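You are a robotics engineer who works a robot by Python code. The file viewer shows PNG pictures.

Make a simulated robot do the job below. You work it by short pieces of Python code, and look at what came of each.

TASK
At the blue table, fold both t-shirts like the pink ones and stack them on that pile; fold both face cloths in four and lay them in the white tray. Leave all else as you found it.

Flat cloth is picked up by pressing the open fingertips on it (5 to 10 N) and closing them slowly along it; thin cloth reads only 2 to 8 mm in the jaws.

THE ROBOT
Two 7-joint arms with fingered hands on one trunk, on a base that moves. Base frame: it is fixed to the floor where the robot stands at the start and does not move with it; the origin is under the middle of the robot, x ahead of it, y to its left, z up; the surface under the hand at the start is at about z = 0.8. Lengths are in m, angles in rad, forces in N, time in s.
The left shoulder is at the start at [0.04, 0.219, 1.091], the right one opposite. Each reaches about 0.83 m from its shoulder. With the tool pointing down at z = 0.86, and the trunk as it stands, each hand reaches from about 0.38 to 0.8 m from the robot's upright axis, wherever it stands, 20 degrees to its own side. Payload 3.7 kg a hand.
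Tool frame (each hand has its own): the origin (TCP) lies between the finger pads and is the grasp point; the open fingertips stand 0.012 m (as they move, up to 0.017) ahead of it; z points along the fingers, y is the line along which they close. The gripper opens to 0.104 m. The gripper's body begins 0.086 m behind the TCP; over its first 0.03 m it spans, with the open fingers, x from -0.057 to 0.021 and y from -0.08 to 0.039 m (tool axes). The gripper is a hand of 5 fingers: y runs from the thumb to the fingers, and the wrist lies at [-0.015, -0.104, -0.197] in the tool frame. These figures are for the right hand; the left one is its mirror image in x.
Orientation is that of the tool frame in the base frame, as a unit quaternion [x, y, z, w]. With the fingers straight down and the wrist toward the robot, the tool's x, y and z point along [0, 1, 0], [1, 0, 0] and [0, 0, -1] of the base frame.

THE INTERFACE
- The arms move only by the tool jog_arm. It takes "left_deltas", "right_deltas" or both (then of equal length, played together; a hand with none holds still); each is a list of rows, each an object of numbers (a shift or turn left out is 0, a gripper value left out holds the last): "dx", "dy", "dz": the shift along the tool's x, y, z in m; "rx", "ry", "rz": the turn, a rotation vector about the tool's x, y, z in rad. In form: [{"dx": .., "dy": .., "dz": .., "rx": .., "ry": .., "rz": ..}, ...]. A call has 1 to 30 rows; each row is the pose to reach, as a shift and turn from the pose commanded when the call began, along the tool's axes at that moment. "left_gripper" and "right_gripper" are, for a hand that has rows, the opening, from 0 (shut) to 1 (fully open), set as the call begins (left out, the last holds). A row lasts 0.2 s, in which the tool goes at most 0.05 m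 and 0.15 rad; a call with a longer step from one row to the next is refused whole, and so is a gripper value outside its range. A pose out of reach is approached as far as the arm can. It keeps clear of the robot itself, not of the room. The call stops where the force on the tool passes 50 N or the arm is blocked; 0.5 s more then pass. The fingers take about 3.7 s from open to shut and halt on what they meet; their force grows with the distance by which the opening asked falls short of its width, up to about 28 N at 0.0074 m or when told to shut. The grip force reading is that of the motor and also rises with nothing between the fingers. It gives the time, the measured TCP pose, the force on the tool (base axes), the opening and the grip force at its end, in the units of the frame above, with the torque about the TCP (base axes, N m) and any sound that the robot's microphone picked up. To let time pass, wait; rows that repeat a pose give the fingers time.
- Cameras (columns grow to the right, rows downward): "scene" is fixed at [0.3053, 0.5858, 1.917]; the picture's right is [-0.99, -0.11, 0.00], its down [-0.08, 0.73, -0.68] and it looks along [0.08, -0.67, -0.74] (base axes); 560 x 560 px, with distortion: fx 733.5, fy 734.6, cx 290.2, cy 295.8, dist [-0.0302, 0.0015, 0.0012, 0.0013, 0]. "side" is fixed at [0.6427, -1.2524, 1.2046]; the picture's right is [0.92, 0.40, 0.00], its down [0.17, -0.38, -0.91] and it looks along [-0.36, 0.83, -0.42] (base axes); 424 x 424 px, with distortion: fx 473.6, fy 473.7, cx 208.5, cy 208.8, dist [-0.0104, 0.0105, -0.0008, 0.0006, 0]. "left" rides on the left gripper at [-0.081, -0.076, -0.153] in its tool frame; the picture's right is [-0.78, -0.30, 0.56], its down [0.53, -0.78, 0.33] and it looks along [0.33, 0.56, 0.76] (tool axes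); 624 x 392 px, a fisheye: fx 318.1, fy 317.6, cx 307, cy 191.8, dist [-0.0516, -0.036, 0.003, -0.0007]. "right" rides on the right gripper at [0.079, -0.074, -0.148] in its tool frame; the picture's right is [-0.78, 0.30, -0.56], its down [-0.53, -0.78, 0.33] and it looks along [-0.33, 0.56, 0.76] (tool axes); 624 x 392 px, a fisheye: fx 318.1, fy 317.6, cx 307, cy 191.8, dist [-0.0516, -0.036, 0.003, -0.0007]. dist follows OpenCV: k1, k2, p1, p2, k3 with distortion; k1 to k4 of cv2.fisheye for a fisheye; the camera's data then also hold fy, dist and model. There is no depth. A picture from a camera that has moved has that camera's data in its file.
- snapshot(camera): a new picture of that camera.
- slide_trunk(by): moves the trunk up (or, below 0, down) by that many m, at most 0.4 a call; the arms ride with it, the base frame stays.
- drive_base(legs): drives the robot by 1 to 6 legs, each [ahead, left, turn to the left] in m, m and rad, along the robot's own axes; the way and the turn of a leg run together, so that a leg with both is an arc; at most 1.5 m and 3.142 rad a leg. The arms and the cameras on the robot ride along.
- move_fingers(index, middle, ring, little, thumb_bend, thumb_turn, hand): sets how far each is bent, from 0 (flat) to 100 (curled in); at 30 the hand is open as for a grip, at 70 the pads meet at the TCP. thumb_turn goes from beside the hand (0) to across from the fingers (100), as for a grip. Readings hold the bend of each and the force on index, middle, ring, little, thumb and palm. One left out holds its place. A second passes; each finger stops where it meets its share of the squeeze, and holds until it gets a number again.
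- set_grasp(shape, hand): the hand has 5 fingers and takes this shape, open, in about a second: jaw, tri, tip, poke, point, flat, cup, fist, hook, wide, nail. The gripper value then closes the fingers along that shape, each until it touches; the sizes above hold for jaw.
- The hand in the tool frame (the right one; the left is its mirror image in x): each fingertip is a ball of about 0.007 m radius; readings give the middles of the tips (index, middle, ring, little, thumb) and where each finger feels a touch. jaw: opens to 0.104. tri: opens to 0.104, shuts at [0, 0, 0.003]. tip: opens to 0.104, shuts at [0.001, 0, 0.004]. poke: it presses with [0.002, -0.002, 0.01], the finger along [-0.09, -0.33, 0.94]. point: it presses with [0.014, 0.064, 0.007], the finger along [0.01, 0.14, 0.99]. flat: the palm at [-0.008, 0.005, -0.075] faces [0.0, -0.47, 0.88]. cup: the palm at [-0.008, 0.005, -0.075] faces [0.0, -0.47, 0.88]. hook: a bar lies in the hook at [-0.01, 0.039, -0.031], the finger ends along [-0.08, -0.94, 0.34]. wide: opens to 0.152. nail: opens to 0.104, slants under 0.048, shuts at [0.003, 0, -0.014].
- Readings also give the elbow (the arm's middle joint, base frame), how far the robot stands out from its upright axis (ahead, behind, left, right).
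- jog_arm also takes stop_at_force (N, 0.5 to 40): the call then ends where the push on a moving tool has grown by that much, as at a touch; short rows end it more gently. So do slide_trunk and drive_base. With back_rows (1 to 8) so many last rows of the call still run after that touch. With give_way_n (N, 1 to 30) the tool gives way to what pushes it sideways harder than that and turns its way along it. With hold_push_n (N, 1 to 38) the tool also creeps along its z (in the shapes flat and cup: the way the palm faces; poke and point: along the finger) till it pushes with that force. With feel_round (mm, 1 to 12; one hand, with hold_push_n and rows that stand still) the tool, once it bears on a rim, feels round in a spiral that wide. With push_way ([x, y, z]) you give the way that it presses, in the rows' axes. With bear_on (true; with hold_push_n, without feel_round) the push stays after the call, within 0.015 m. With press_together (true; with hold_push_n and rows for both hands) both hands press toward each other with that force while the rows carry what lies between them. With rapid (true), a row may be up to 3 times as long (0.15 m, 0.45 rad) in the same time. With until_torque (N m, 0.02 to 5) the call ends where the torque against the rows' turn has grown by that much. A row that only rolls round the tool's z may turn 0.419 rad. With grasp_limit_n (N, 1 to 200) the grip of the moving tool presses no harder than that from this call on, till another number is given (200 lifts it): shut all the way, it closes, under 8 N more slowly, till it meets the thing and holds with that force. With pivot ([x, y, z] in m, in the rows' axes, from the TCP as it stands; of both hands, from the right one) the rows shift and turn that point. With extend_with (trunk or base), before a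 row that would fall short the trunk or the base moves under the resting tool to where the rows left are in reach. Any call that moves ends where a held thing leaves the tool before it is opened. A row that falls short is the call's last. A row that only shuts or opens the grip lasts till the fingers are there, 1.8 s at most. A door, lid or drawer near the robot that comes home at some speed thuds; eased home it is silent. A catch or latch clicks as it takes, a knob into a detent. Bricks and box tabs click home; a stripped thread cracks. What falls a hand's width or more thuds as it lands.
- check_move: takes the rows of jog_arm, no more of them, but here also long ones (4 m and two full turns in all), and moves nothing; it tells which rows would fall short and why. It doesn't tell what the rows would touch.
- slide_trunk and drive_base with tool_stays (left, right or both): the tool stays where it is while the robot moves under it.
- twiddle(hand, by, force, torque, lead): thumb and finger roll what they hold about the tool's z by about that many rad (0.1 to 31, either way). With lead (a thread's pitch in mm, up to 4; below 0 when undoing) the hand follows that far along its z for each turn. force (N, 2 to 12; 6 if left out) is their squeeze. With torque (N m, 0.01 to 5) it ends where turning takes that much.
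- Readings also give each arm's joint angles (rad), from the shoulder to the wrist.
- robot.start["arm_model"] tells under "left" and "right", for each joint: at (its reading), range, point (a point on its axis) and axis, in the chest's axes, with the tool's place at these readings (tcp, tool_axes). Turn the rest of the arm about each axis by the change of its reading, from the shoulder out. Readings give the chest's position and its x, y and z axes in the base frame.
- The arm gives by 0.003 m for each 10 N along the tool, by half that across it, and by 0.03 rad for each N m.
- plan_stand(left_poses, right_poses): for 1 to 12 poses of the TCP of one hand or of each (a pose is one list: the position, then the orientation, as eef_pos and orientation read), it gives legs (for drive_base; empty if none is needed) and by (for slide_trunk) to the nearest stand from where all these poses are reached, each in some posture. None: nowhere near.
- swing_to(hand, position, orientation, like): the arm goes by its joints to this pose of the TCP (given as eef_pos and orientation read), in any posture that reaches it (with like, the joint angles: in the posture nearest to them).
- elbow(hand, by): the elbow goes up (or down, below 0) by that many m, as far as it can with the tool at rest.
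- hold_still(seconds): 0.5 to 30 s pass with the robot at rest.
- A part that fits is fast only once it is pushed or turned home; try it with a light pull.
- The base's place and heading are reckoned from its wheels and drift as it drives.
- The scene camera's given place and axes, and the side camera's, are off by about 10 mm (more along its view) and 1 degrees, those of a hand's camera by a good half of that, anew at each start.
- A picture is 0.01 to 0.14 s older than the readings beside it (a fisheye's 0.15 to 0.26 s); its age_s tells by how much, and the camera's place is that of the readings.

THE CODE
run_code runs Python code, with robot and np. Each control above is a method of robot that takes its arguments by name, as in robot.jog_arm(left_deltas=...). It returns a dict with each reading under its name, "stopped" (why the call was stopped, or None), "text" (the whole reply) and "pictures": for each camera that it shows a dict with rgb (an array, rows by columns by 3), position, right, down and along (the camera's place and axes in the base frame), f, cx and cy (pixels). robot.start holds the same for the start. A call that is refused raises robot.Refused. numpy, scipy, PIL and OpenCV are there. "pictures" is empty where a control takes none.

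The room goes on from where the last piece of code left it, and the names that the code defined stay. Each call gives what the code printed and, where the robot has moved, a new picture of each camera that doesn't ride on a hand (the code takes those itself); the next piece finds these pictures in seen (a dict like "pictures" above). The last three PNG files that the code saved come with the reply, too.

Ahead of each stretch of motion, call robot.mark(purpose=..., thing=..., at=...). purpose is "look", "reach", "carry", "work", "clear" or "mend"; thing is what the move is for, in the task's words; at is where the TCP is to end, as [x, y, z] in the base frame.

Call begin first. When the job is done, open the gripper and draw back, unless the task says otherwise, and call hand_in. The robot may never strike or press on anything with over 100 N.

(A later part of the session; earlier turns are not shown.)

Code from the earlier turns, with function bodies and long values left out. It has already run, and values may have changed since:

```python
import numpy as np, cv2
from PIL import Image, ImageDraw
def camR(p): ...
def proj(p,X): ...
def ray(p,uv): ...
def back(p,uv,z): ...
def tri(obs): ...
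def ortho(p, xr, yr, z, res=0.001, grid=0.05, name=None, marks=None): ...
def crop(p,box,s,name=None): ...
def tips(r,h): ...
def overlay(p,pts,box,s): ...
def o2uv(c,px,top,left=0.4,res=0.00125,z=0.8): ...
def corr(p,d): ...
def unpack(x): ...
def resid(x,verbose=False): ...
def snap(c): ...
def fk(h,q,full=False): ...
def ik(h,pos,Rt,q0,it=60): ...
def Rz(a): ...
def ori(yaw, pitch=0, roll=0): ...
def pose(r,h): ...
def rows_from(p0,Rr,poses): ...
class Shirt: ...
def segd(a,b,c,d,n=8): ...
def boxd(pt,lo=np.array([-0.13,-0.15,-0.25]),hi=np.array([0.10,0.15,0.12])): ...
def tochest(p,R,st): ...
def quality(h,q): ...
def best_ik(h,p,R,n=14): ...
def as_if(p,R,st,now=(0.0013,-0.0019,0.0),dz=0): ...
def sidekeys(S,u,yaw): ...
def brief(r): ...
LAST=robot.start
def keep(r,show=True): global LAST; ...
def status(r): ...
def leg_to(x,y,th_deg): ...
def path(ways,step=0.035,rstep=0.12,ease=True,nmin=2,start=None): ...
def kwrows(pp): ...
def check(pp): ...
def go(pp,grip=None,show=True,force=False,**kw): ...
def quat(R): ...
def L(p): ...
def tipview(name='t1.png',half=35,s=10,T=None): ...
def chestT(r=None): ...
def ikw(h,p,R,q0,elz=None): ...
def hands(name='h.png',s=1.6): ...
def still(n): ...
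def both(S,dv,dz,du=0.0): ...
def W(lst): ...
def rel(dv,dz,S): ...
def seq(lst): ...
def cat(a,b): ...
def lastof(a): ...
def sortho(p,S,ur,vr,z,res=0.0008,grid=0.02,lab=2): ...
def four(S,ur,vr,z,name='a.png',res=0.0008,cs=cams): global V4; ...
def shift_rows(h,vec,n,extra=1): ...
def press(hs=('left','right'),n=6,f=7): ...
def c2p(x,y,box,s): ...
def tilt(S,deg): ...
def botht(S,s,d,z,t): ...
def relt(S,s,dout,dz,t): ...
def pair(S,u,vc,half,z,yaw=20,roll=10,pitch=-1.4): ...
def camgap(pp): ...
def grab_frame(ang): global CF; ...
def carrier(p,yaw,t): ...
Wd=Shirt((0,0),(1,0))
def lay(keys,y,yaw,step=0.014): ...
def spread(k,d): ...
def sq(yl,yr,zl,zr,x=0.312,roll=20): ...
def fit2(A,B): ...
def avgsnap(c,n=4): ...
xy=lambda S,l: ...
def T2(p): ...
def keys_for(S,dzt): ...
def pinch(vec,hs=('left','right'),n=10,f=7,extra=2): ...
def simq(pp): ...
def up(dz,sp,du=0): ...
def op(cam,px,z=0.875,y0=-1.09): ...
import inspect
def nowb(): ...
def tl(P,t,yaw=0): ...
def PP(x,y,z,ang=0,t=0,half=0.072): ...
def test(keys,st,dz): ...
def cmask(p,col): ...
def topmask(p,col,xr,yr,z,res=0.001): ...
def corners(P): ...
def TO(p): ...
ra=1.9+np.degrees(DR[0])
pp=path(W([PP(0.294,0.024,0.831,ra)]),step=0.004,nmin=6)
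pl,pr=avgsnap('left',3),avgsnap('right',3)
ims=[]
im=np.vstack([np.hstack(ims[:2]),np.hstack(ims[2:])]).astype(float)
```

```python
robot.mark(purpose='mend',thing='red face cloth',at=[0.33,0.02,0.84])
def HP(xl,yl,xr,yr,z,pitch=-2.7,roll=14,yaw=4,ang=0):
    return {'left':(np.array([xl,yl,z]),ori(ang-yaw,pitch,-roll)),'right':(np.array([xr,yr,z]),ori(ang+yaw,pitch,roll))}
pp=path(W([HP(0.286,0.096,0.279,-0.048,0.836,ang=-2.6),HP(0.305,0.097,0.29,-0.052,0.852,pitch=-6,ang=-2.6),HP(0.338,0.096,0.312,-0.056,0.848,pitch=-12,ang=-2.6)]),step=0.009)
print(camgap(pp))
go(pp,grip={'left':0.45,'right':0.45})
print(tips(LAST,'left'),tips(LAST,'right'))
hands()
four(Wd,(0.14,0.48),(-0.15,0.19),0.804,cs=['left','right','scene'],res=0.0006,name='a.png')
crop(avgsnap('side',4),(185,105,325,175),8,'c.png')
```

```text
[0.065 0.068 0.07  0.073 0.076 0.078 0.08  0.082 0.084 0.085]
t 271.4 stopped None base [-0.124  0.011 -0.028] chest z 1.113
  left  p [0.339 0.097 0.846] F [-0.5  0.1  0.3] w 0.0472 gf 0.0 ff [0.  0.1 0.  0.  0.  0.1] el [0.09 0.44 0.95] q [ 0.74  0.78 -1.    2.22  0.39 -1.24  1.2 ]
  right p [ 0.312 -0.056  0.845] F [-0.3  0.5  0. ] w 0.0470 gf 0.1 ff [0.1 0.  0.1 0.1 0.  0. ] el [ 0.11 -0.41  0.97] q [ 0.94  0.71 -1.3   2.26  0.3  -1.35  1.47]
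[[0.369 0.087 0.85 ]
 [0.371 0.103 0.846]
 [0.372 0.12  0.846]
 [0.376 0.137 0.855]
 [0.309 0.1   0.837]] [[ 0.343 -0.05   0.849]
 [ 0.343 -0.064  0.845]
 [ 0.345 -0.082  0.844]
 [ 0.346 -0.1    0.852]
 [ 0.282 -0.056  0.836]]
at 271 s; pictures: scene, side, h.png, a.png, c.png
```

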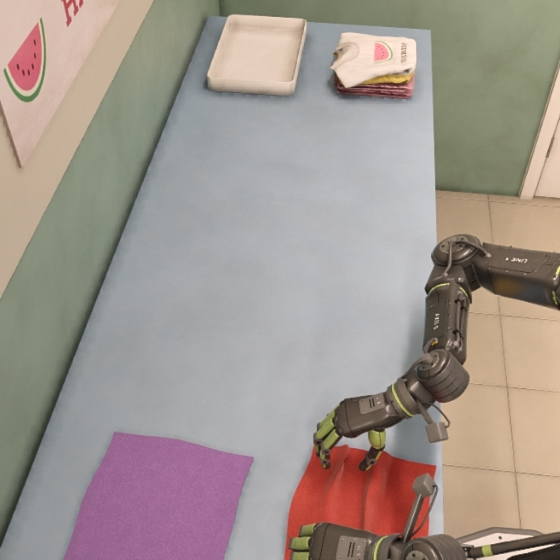

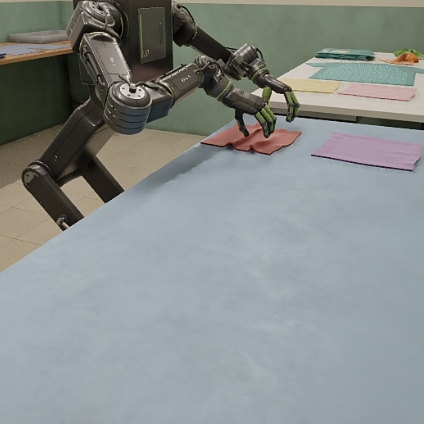

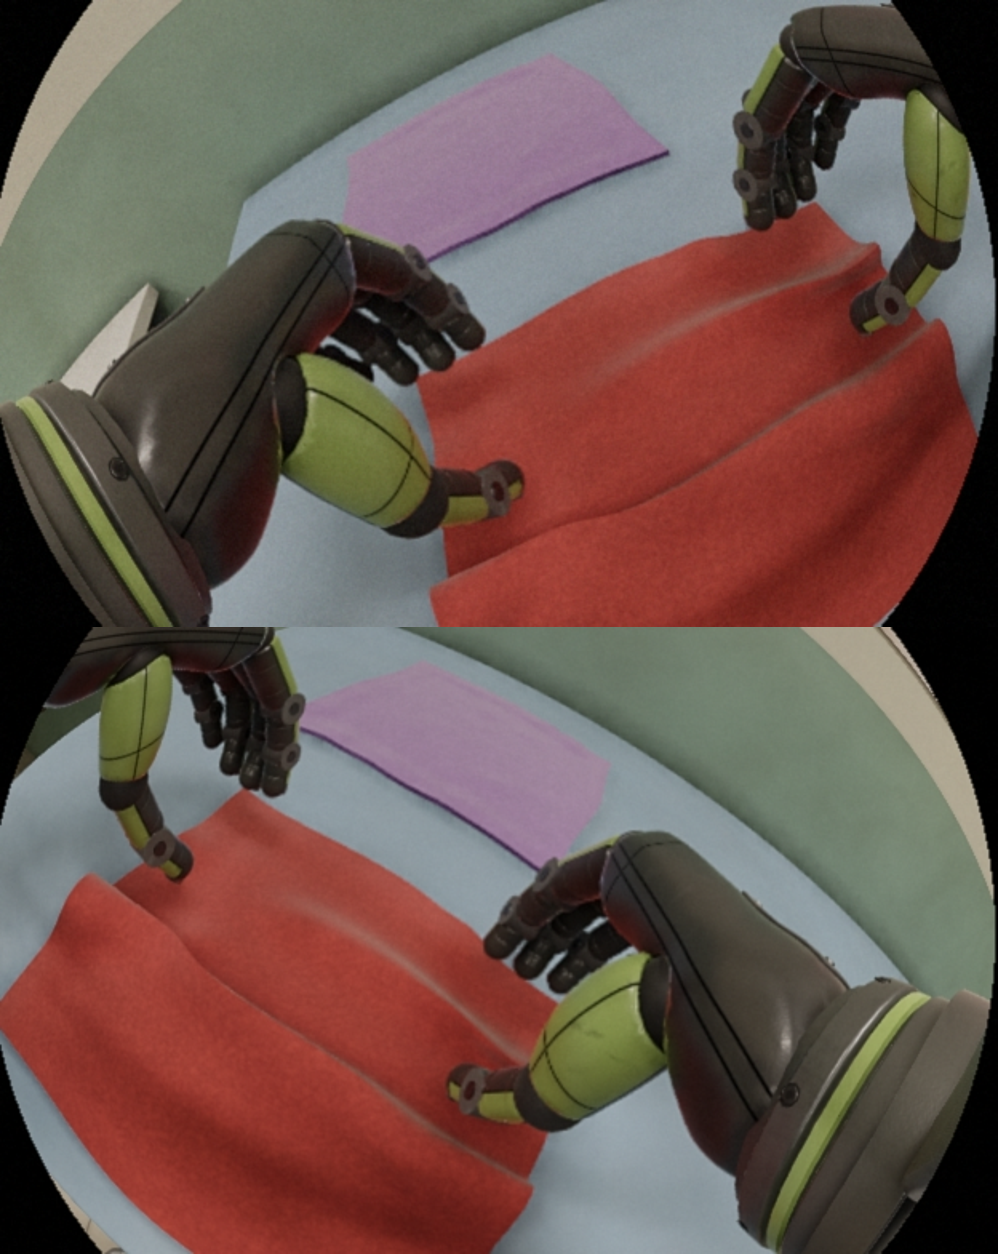

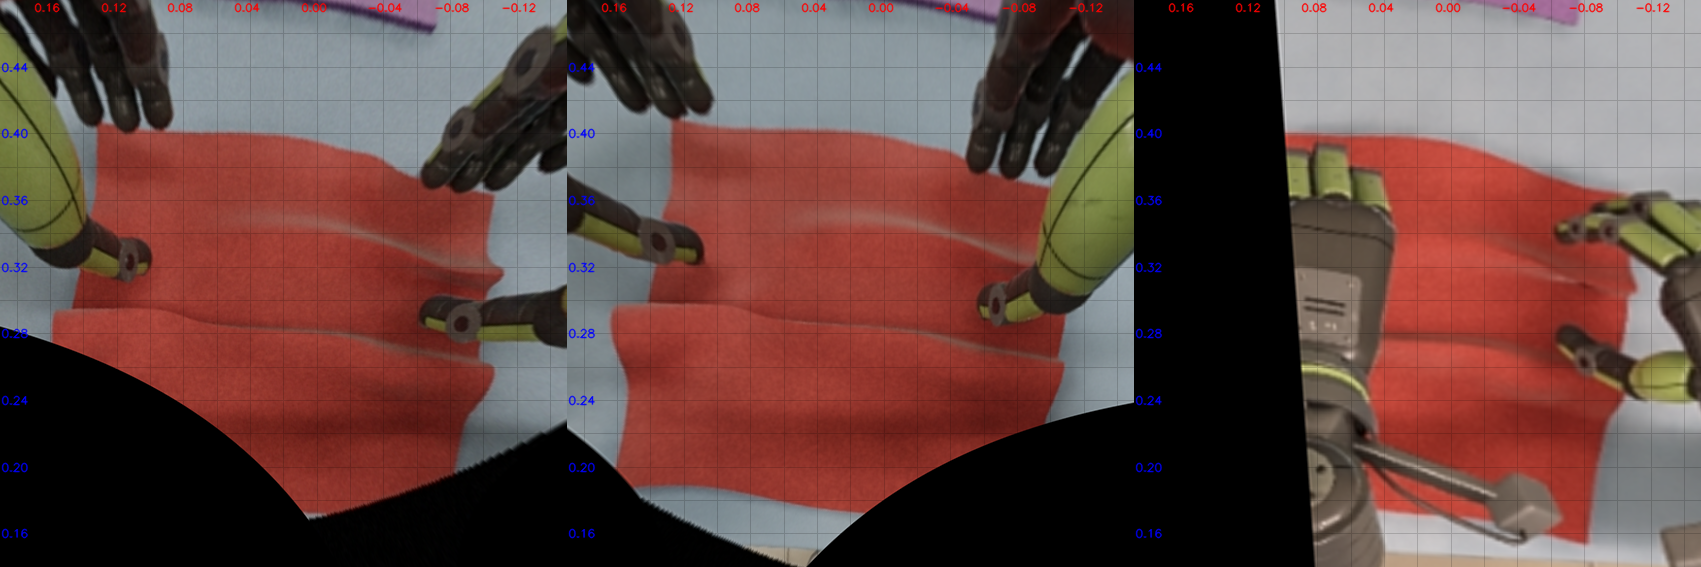

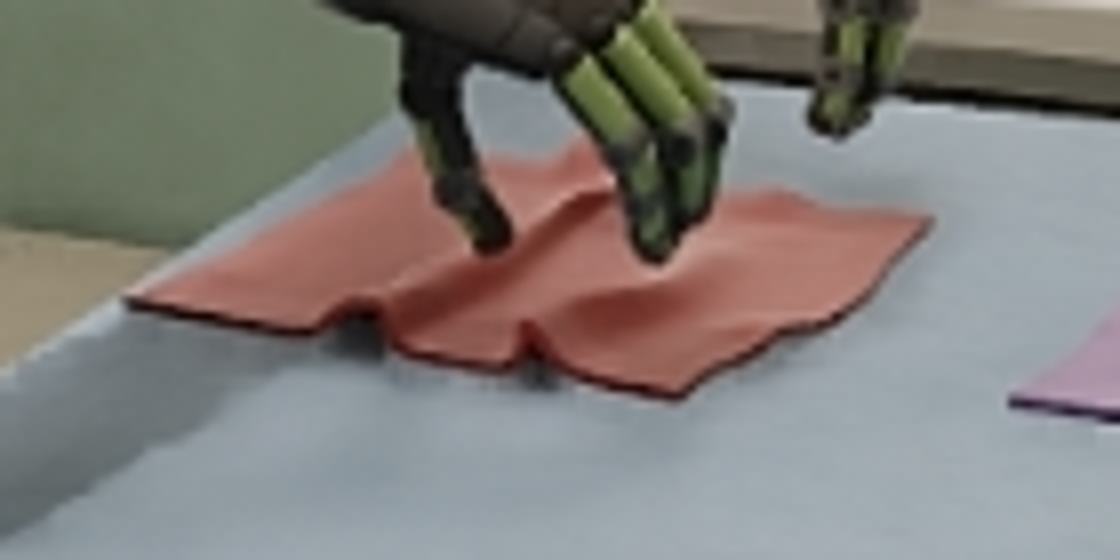

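```python
def at_tip(h,P,R,k=1):
    t=np.array(LAST[h+'_fingertips'][k]); return np.array(P)-R@t,R
Rl,Rr=ori(-6,9,-14),ori(0,9,14)
robot.mark(purpose='mend',thing='red face cloth',at=[0.38,0.02,0.818])
A={'left':at_tip('left',(0.381,0.096,0.826),Rl),'right':at_tip('right',(0.352,-0.068,0.826),Rr)}
B={'left':at_tip('left',(0.382,0.095,0.818),Rl),'right':at_tip('right',(0.353,-0.067,0.818),Rr)}
pp=path(W([A,B]),step=0.012,rstep=0.09); print(camgap(pp))
go(pp,show=False)
press(n=4,f=4)
print(tips(LAST,'left'),tips(LAST,'right'))
kw={h+'_deltas':shift_rows(h,v,9,1) for h,v in {'left':(0.05,0.002,0),'right':(0.072,0.006,0)}.items()}
for h,v in {'left':(0.05,0.002,0),'right':(0.072,0.006,0)}.items():
    d=pose(LAST,h)[1].T@np.array(v); kw[h+'_deltas']=[dict(dx=float(d[0]*s),dy=float(d[1]*s),dz=float(d[2]*s)) for s in list(np.linspace(0,1,10)[1:])]
keep(robot.jog_arm(**kw,hold_push_n=4))
hands()
four(Wd,(0.14,0.50),(-0.15,0.19),0.804,cs=['left','right','scene'],res=0.0006,name='a.png')
crop(avgsnap('side',4),(195,105,335,175),8,'c.png')
```

```text
[0.084 0.081 0.078 0.075 0.071 0.07 ]
t 275.3 stopped None base [-0.124  0.011 -0.028] chest z 1.113
  left  p [0.35  0.086 0.821] F [-0.3  0.4  2.2] w 0.0472 gf 0.1 ff [0. 0. 0. 0. 0. 0.] el [0.13 0.4  0.96] q [ 0.89  0.65 -1.02  1.93  0.8  -1.37  1.07]
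  right p [ 0.323 -0.056  0.822] F [0.4 0.  4. ] w 0.0466 gf 0.1 ff [0.  0.  0.  0.1 0.  0. ] el [ 0.14 -0.39  0.98] q [ 1.04  0.63 -1.25  2.01  0.77 -1.38  1.35]
{'left': [0.03, -0.11, 0.03], 'right': [-0.12, -0.17, 0.0]}
[[0.38  0.076 0.814]
 [0.38  0.093 0.809]
 [0.382 0.109 0.809]
 [0.388 0.126 0.817]
 [0.32  0.089 0.823]] [[ 0.353 -0.05   0.816]
 [ 0.352 -0.065  0.812]
 [ 0.353 -0.082  0.811]
 [ 0.356 -0.1    0.818]
 [ 0.291 -0.056  0.825]]
t 277.7 stopped None base [-0.124  0.011 -0.028] chest z 1.113
  left  p [0.399 0.087 0.82 ] F [-1.7 -0.2  6.1] w 0.0479 gf 0.1 ff [0.  0.  0.  0.  0.1 0.1] el [0.15 0.38 0.96] q [ 0.95  0.58 -1.01  1.72  0.84 -1.32  0.95]
  right p [ 0.394 -0.049  0.822] F [-1.9  0.2  7. ] w 0.0475 gf 0.1 ff [0.  0.  0.  0.  0.  0.1] el [ 0.16 -0.36  0.99] q [ 1.09  0.52 -1.22  1.71  0.83 -1.29  1.18]
at 278 s; pictures: scene, side, h.png, a.png, c.png
```

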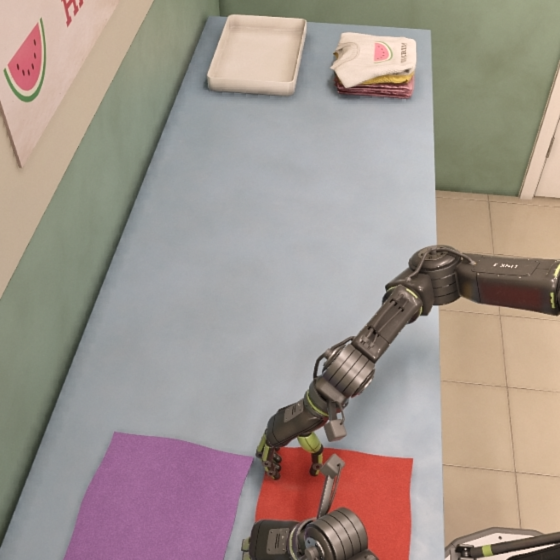

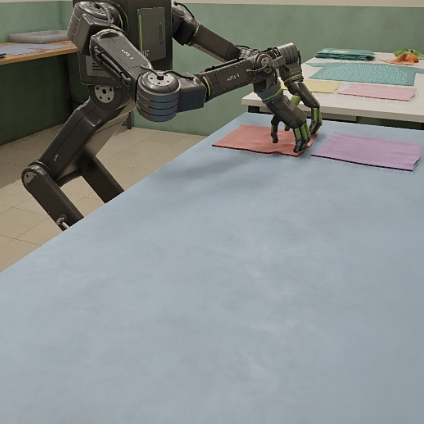

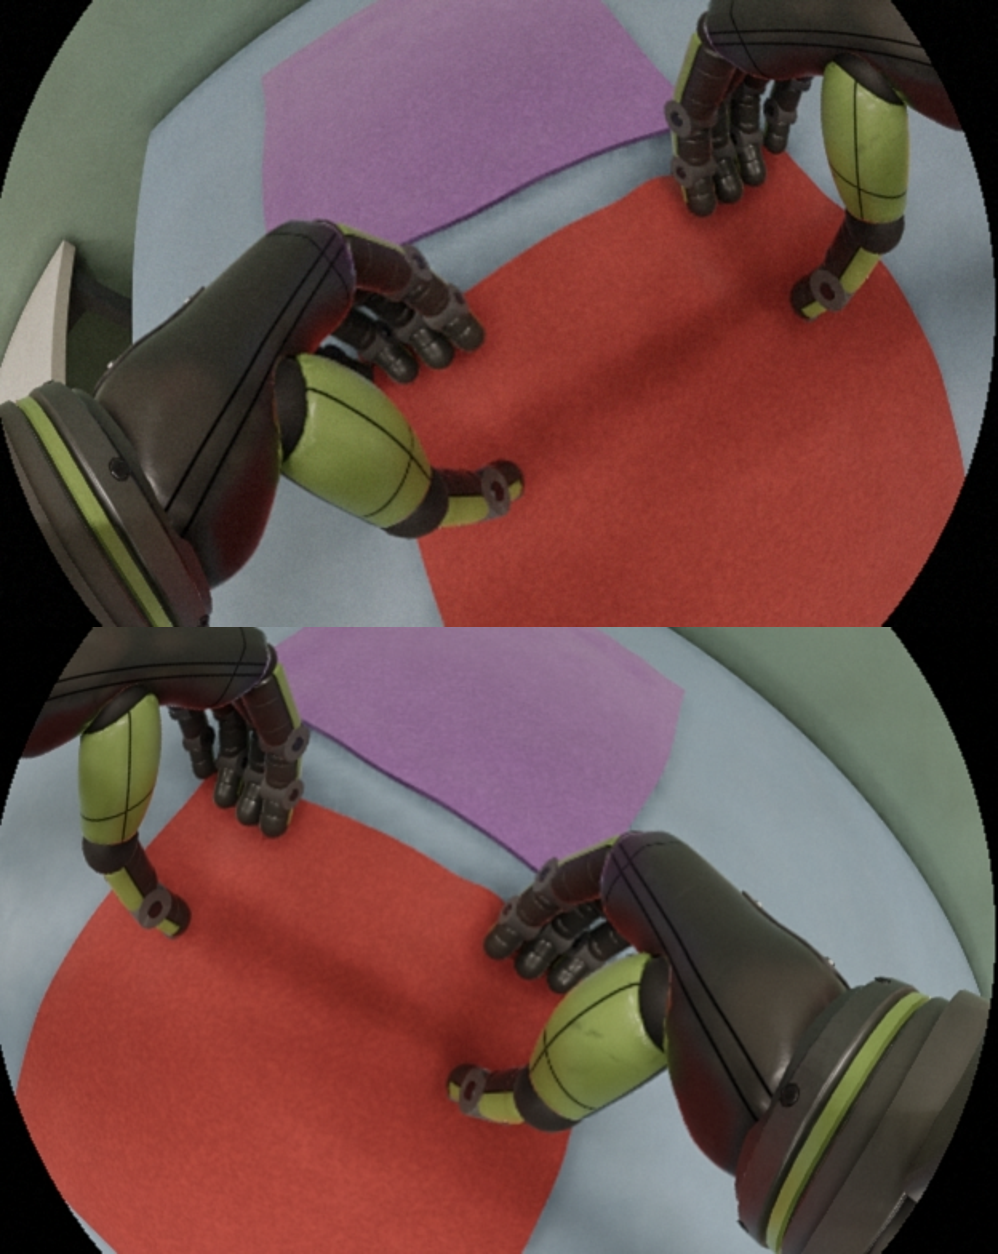

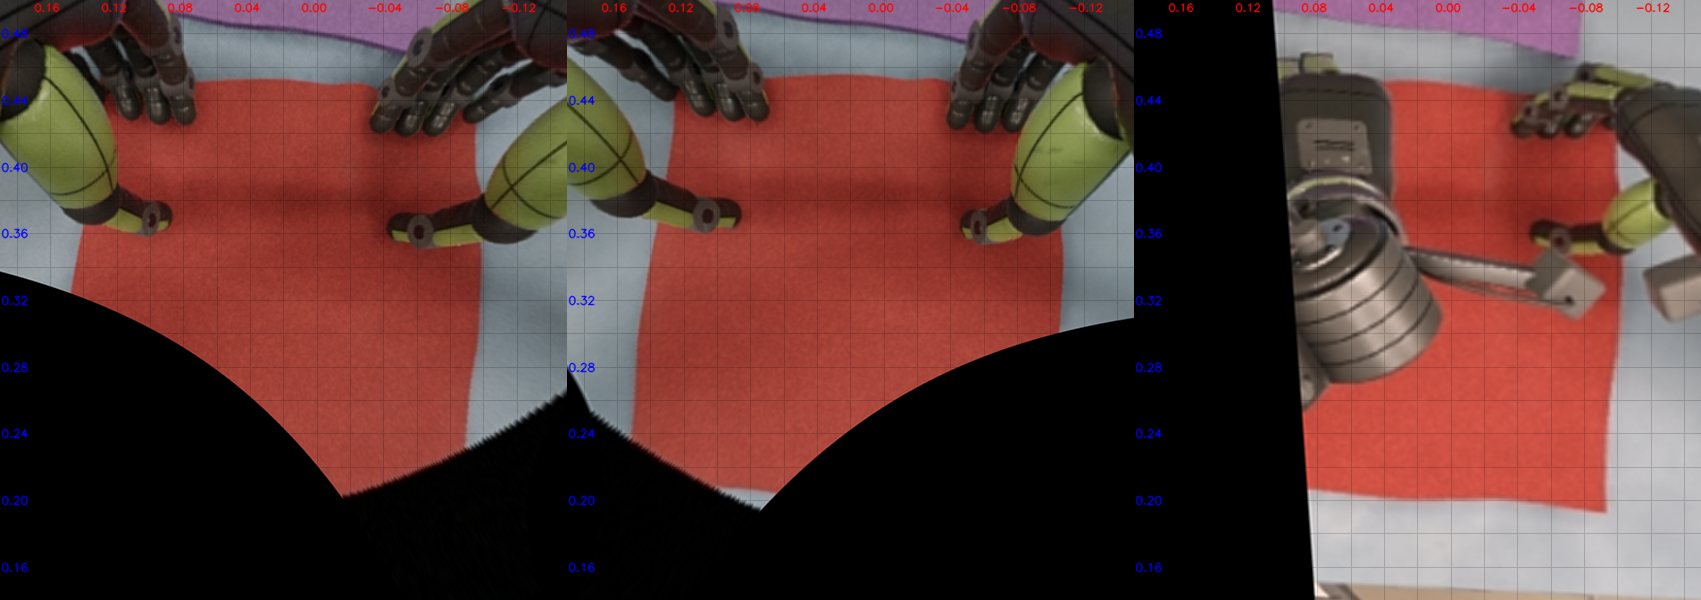

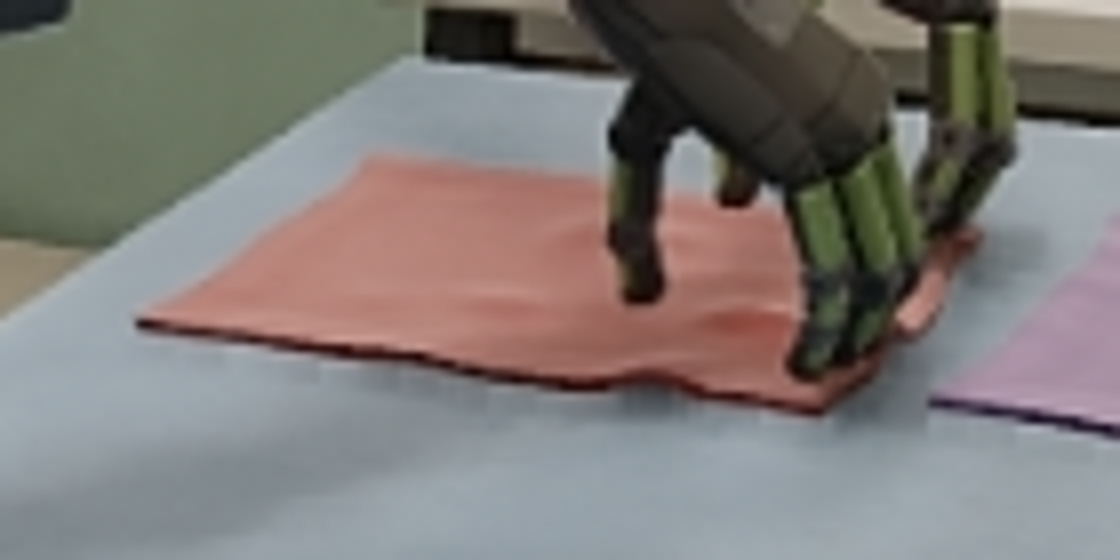

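```python
robot.mark(purpose='reach',thing='red face cloth',at=[0.319,0.021,0.815])
pl,pr=pose(LAST,'left'),pose(LAST,'right')
A={'left':(pl[0]+[-0.004,0.003,0.014],pl[1]),'right':(pr[0]+[-0.004,-0.003,0.014],pr[1])}
pp=path(W([A,PP(0.355,0.021,0.842,-3,t=-4,half=0.074),PP(0.322,0.021,0.836,-3,half=0.074),PP(0.319,0.021,0.826,-3,half=0.073)]),step=0.014,rstep=0.08); print(camgap(pp))
go(pp,grip={'left':0.52,'right':0.52},show=False)
four(Wd,(0.16,0.50),(-0.15,0.19),0.804,cs=['left','right'],res=0.0005,name='b.png')
press(n=6,f=7)
pinch(np.zeros(3),n=10,f=7)
print(LAST['left_fingertips'],LAST['right_fingertips'])
hands()
four(Wd,(0.16,0.50),(-0.15,0.19),0.804,cs=['left','right'],res=0.0005,name='a.png')
```

```text
[0.059 0.063 0.068 0.071 0.074 0.074 0.074 0.073 0.072]
t 281.7 stopped None base [-0.124  0.011 -0.028] chest z 1.113
  left  p [0.323 0.091 0.814] F [-0.8  1.5  6.8] w 0.0542 gf 0.0 ff [0.1 0.1 0.1 0.  0.  0. ] el [0.1  0.43 0.94] q [ 0.74  0.74 -1.02  2.14  0.52 -1.28  1.16]
  right p [ 0.316 -0.05   0.816] F [-0.9 -0.8  7.2] w 0.0538 gf 0.1 ff [0.  0.  0.  0.  0.1 0.1] el [ 0.12 -0.39  0.97] q [ 0.95  0.66 -1.28  2.13  0.48 -1.33  1.42]
{'left': [0.09, -0.03, 0.04], 'right': [-0.18, -0.08, -0.07]}
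t 286.8 stopped None base [-0.124  0.011 -0.028] chest z 1.113
  left  p [0.324 0.09  0.814] F [ 0.5 -0.3  7.4] w 0.0000 gf 28.0 ff [0.1 0.  0.  0.  0.1 0. ] el [0.1  0.43 0.94] q [ 0.74  0.74 -1.02  2.14  0.52 -1.28  1.16]
  right p [ 0.317 -0.049  0.817] F [1.2 2.1 7.8] w 0.0000 gf 28.2 ff [0.1 0.  0.  0.  0.1 0. ] el [ 0.12 -0.39  0.96] q [ 0.95  0.66 -1.28  2.13  0.48 -1.33  1.42]
[[-0.0063, 0.0049, 0.0049], [0.0102, 0.0097, 0.0035], [0.0273, 0.0125, -0.0015], [0.0426, 0.002, -0.012], [-0.0017, -0.0096, 0.003]] [[0.0065, 0.0027, 0.0039], [-0.0128, 0.002, 0.0044], [-0.0272, -0.0016, -0.0015], [-0.0428, 0.0009, -0.0121], [0.0007, -0.0113, 0.0034]]
at 287 s; pictures: scene, side, b.png, h.png, a.png
```

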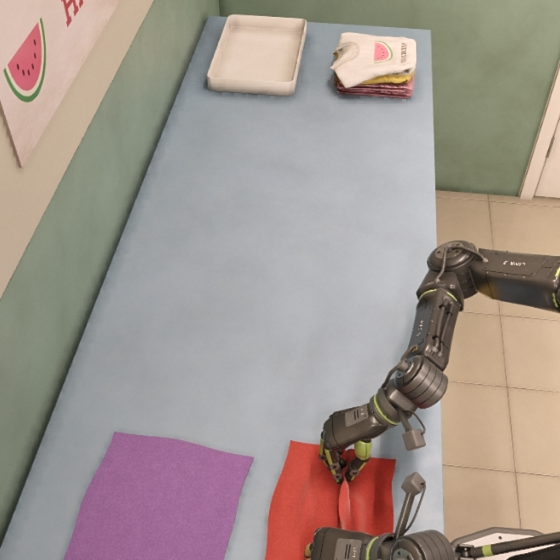

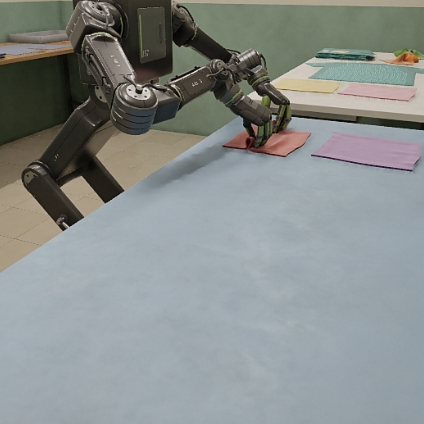

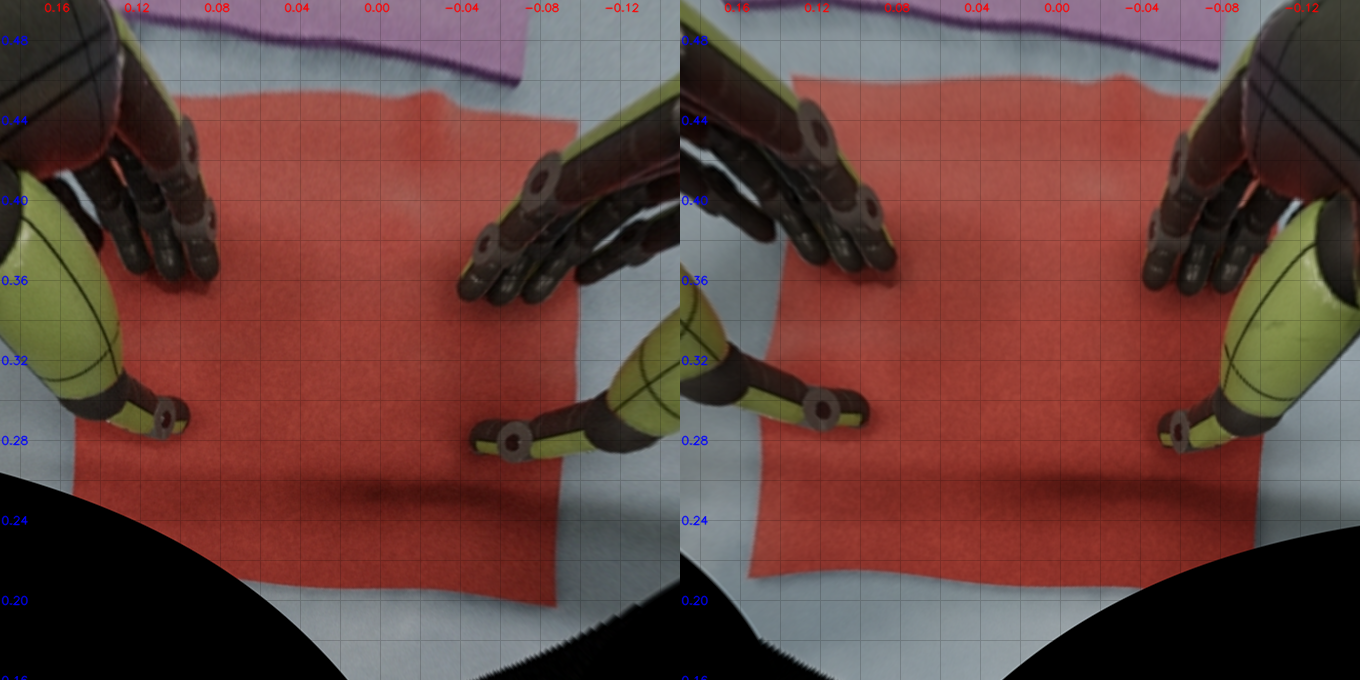

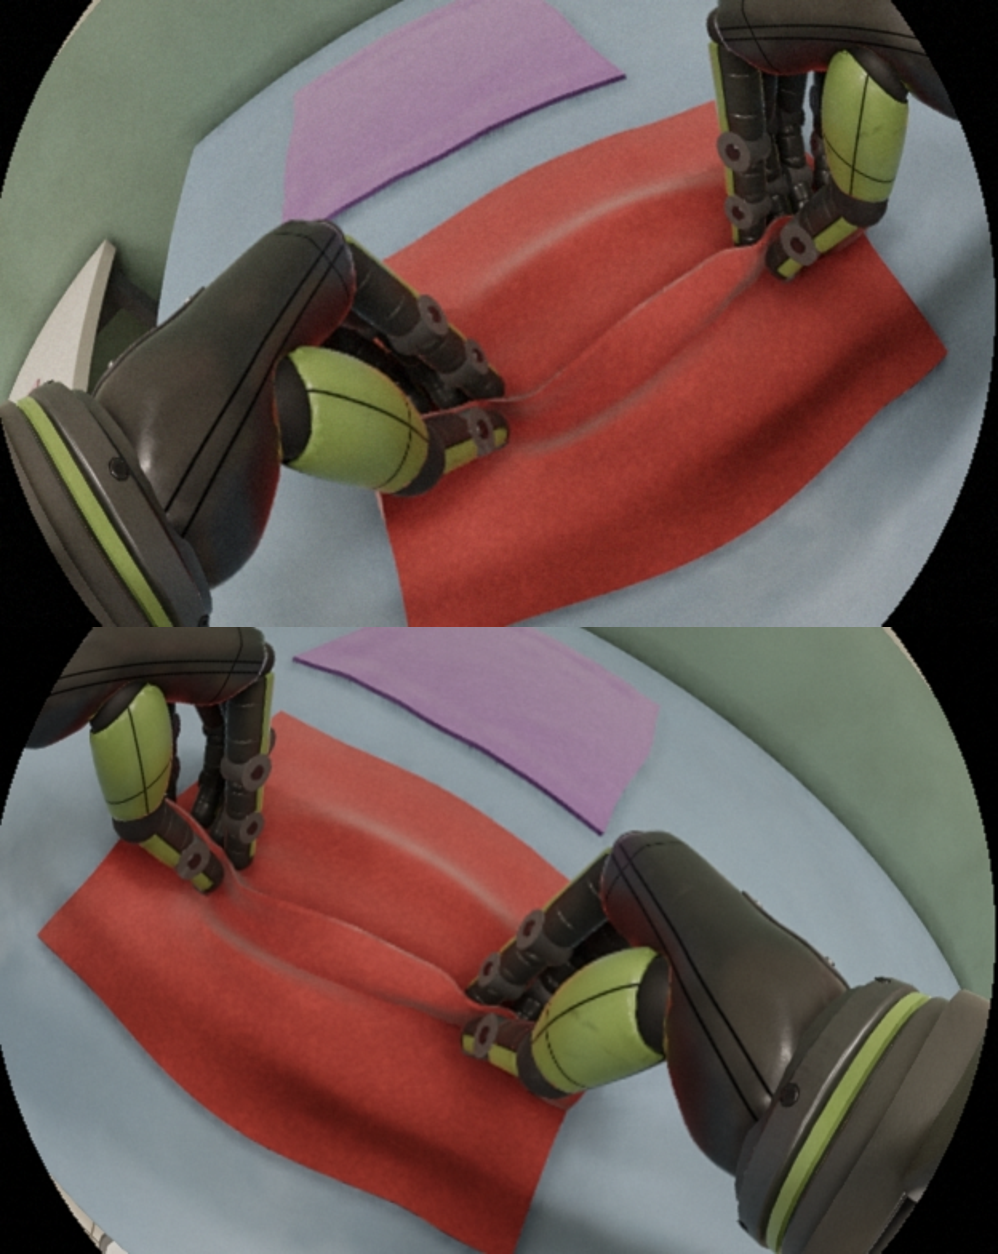

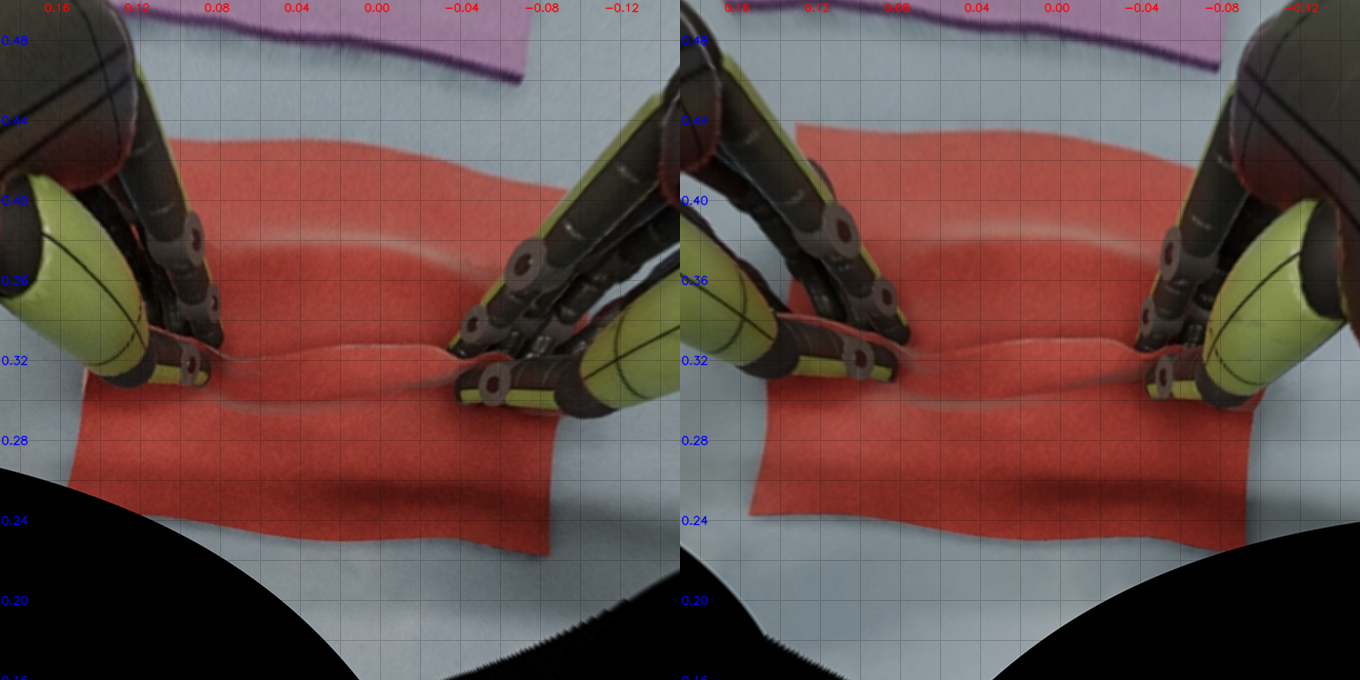

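```python
grab_frame(-3)
robot.mark(purpose='work',thing='red face cloth',at=[0.29,-0.19,0.93])
pp=path(W([carrier([0.3205,0.0205,0.84],-3,0),carrier([0.3205,0.018,0.90],-3,0),carrier([0.315,-0.02,0.938],-3,0),carrier([0.30,-0.13,0.94],-3,0),carrier([0.29,-0.19,0.932],-3,0)]),step=0.02)
print(len(pp['left']),check(pp))
for h,o in simq(pp).items(): print(h,o[-1])
go(pp)
hands()
crop(avgsnap('side',4),(165,85,325,205),7,'c.png')
```

```text
mid [0.32  0.021 0.815]
17 [('every row is in reach', '')]
left (array([ 1.133,  0.045, -1.175,  1.906,  0.528, -1.755,  1.431]), array([0.209, 0.219, 0.986]), np.float64(0.0001688641280701982))
right (array([ 0.991,  1.423, -0.945,  2.273,  1.179, -1.018,  0.939]), array([-0.043, -0.52 ,  1.09 ]), np.float64(1.5023527890272065e-05))
t 291.4 stopped None base [-0.124  0.011 -0.028] chest z 1.114
  left  p [ 0.295 -0.12   0.927] F [-1.  0.  0.] w 0.0000 gf 27.8 ff [0.  0.  0.1 0.  0.  0.1] el [0.22 0.23 1.01] q [ 1.22  0.09 -1.26  1.92  0.61 -1.7   1.52]
  right p [ 0.284 -0.26   0.93 ] F [-0.2  0.7 -0.3] w 0.0000 gf 28.3 ff [0.  0.1 0.  0.1 0.  0. ] el [-0.04 -0.52  1.09] q [ 0.97  1.41 -0.92  2.29  1.16 -1.05  0.97]
at 292 s; pictures: scene, side, h.png, c.png
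```

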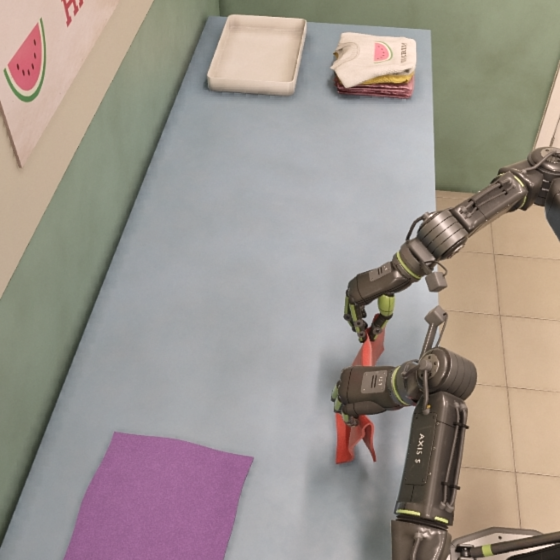

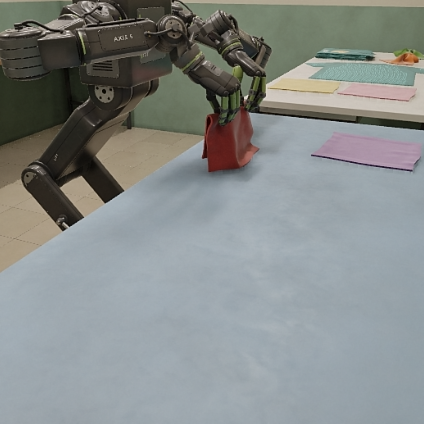

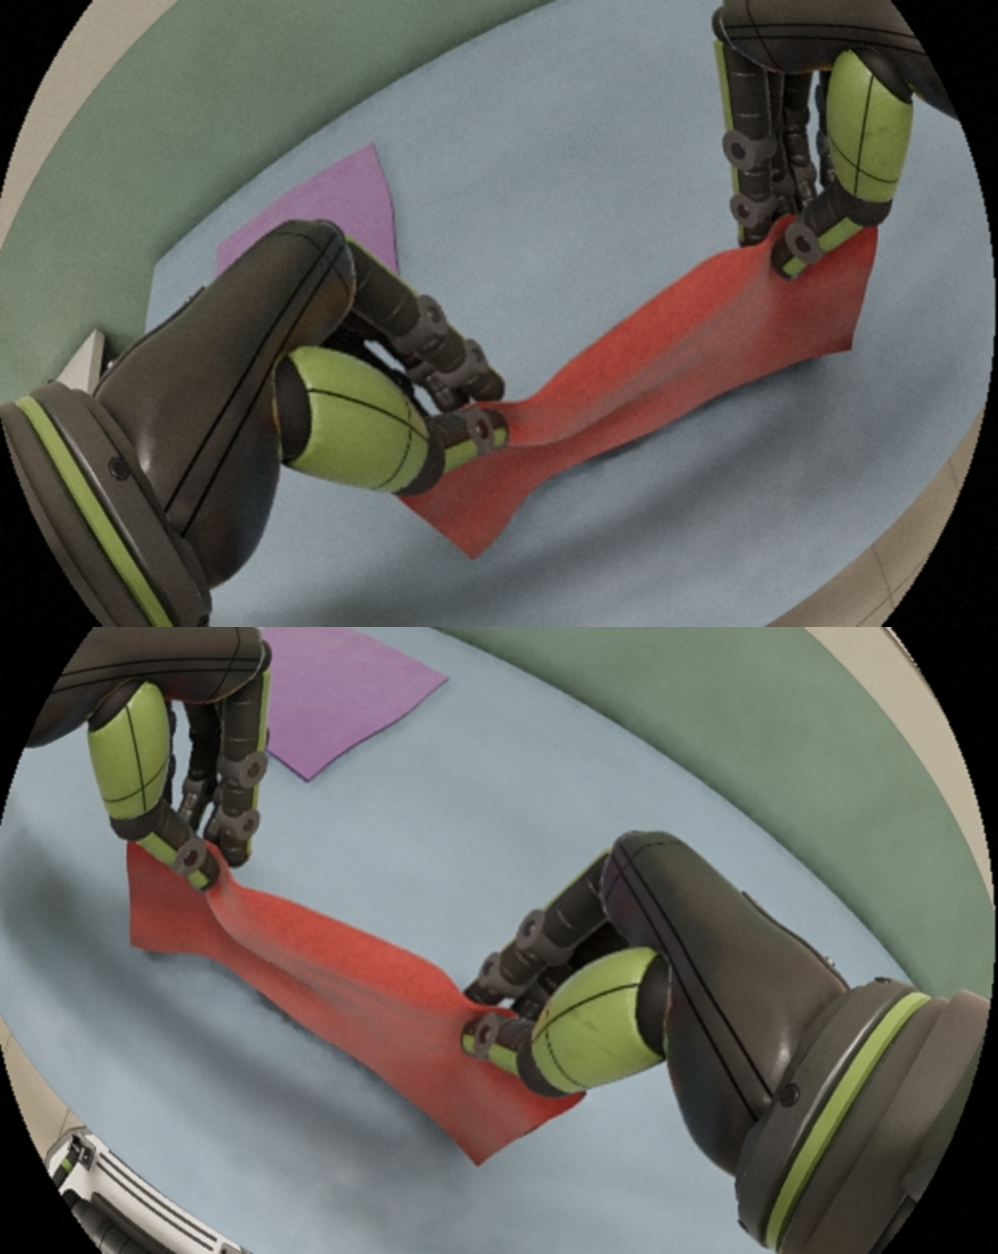

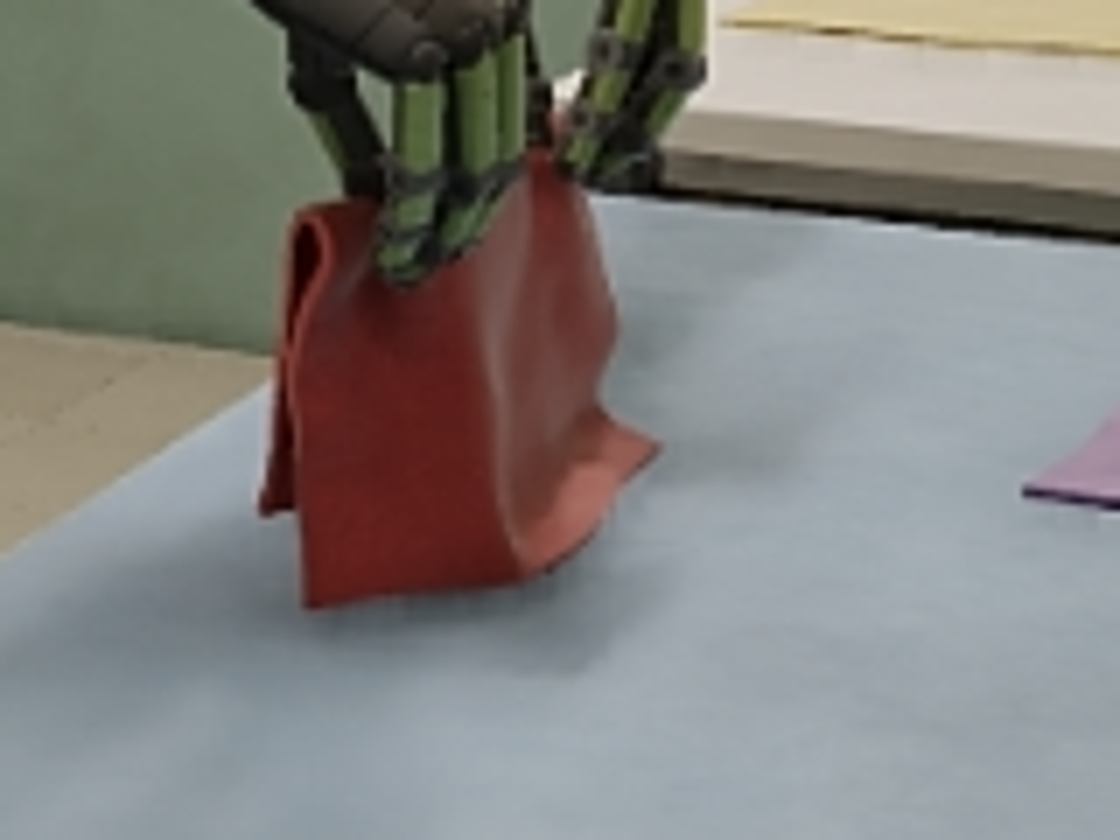

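```python
ps,pd=avgsnap('scene',4),avgsnap('side',4); pl,pr=avgsnap('left',3),avgsnap('right',3)
crop(ps,(300,290,420,480),5,'c.png')
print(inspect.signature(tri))
def tr(*a):
    A=np.zeros((3,3)); b=np.zeros(3)
    for p,uv in a:
        o=p['position']; X=np.array(back(p,uv,0.8)).ravel(); d=X-o; d/=np.linalg.norm(d); M=np.eye(3)-np.outer(d,d); A+=M; b+=M@o
    X=np.linalg.solve(A,b); return X,[np.round(proj(p,X[None])[0]-uv,1) for p,uv in a]
print('FL',tr((ps,(336.5,463)),(pd,(259.6,148.3))))
print('NL',tr((ps,(376,462)),(pl,(474/1.6,558/1.6)),(pr,(131/1.6,(945-627)/1.6))))
print('NR',tr((pd,(202.4,158.9)),(pl,(851/1.6,349/1.6)),(pr,(478/1.6,(1165-627)/1.6))))
for y in (-0.29,-0.31,-0.33):
    o=pd['position']; X=np.array(back(pd,(208.6,171.4),0.8)).ravel(); print(o+(X-o)*(y-o[1])/(X[1]-o[1]))
```

```text
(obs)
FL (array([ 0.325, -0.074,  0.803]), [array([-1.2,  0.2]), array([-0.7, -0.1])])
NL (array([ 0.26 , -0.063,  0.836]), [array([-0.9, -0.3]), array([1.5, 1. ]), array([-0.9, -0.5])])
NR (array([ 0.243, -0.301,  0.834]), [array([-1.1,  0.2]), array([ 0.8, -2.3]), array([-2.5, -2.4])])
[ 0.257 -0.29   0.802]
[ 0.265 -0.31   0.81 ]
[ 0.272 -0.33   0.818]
at 292 s; pictures: c.png
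```

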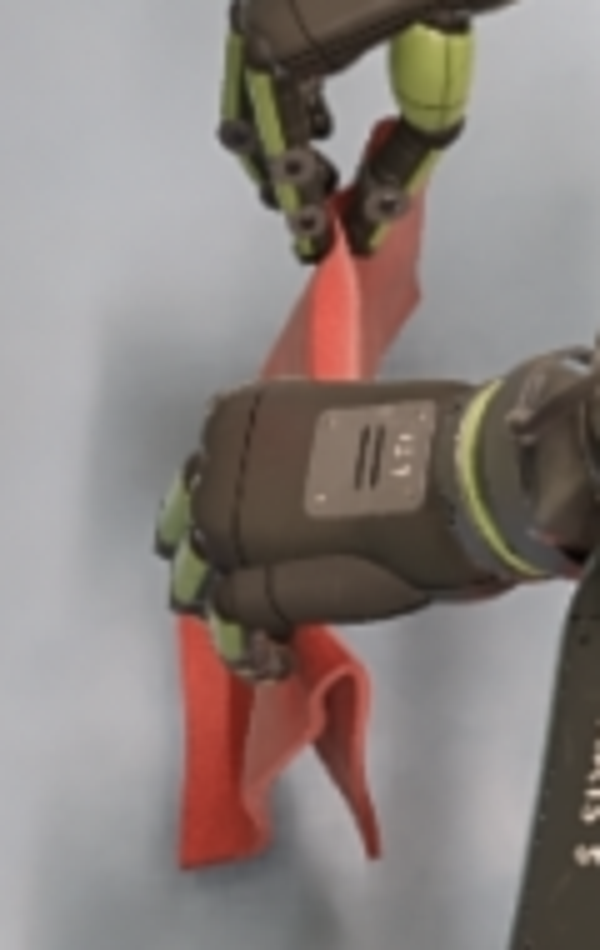

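```python
robot.mark(purpose='work',thing='red face cloth',at=[0.34,-0.19,0.915])
pp=lay([(0.275,0.962,0),(0.28,0.962,0),(0.305,0.94,0),(0.34,0.915,0)],-0.19,-3,step=0.012)
go(pp)
hands()
crop(avgsnap('side',4),(165,85,325,205),7,'c.png')
four(Wd,(0.18,0.46),(-0.35,-0.03),0.804,cs=['left','right','scene'],res=0.0006,name='a.png')
```

```text
t 294.6 stopped None base [-0.124  0.011 -0.028] chest z 1.113
  left  p [ 0.343 -0.119  0.913] F [-0.4 -0.5 -0.2] w 0.0000 gf 28.1 ff [0.1 0.  0.  0.  0.  0. ] el [0.23 0.24 1.03] q [ 1.3   0.13 -1.34  1.77  0.67 -1.5   1.5 ]
  right p [ 0.337 -0.259  0.916] F [-0.3  0.7 -0.1] w 0.0000 gf 28.2 ff [0.  0.  0.1 0.  0.  0. ] el [ 0.   -0.51  1.06] q [ 0.98  1.25 -0.93  2.1   1.13 -1.06  0.87]
at 295 s; pictures: scene, side, h.png, c.png, a.png
```

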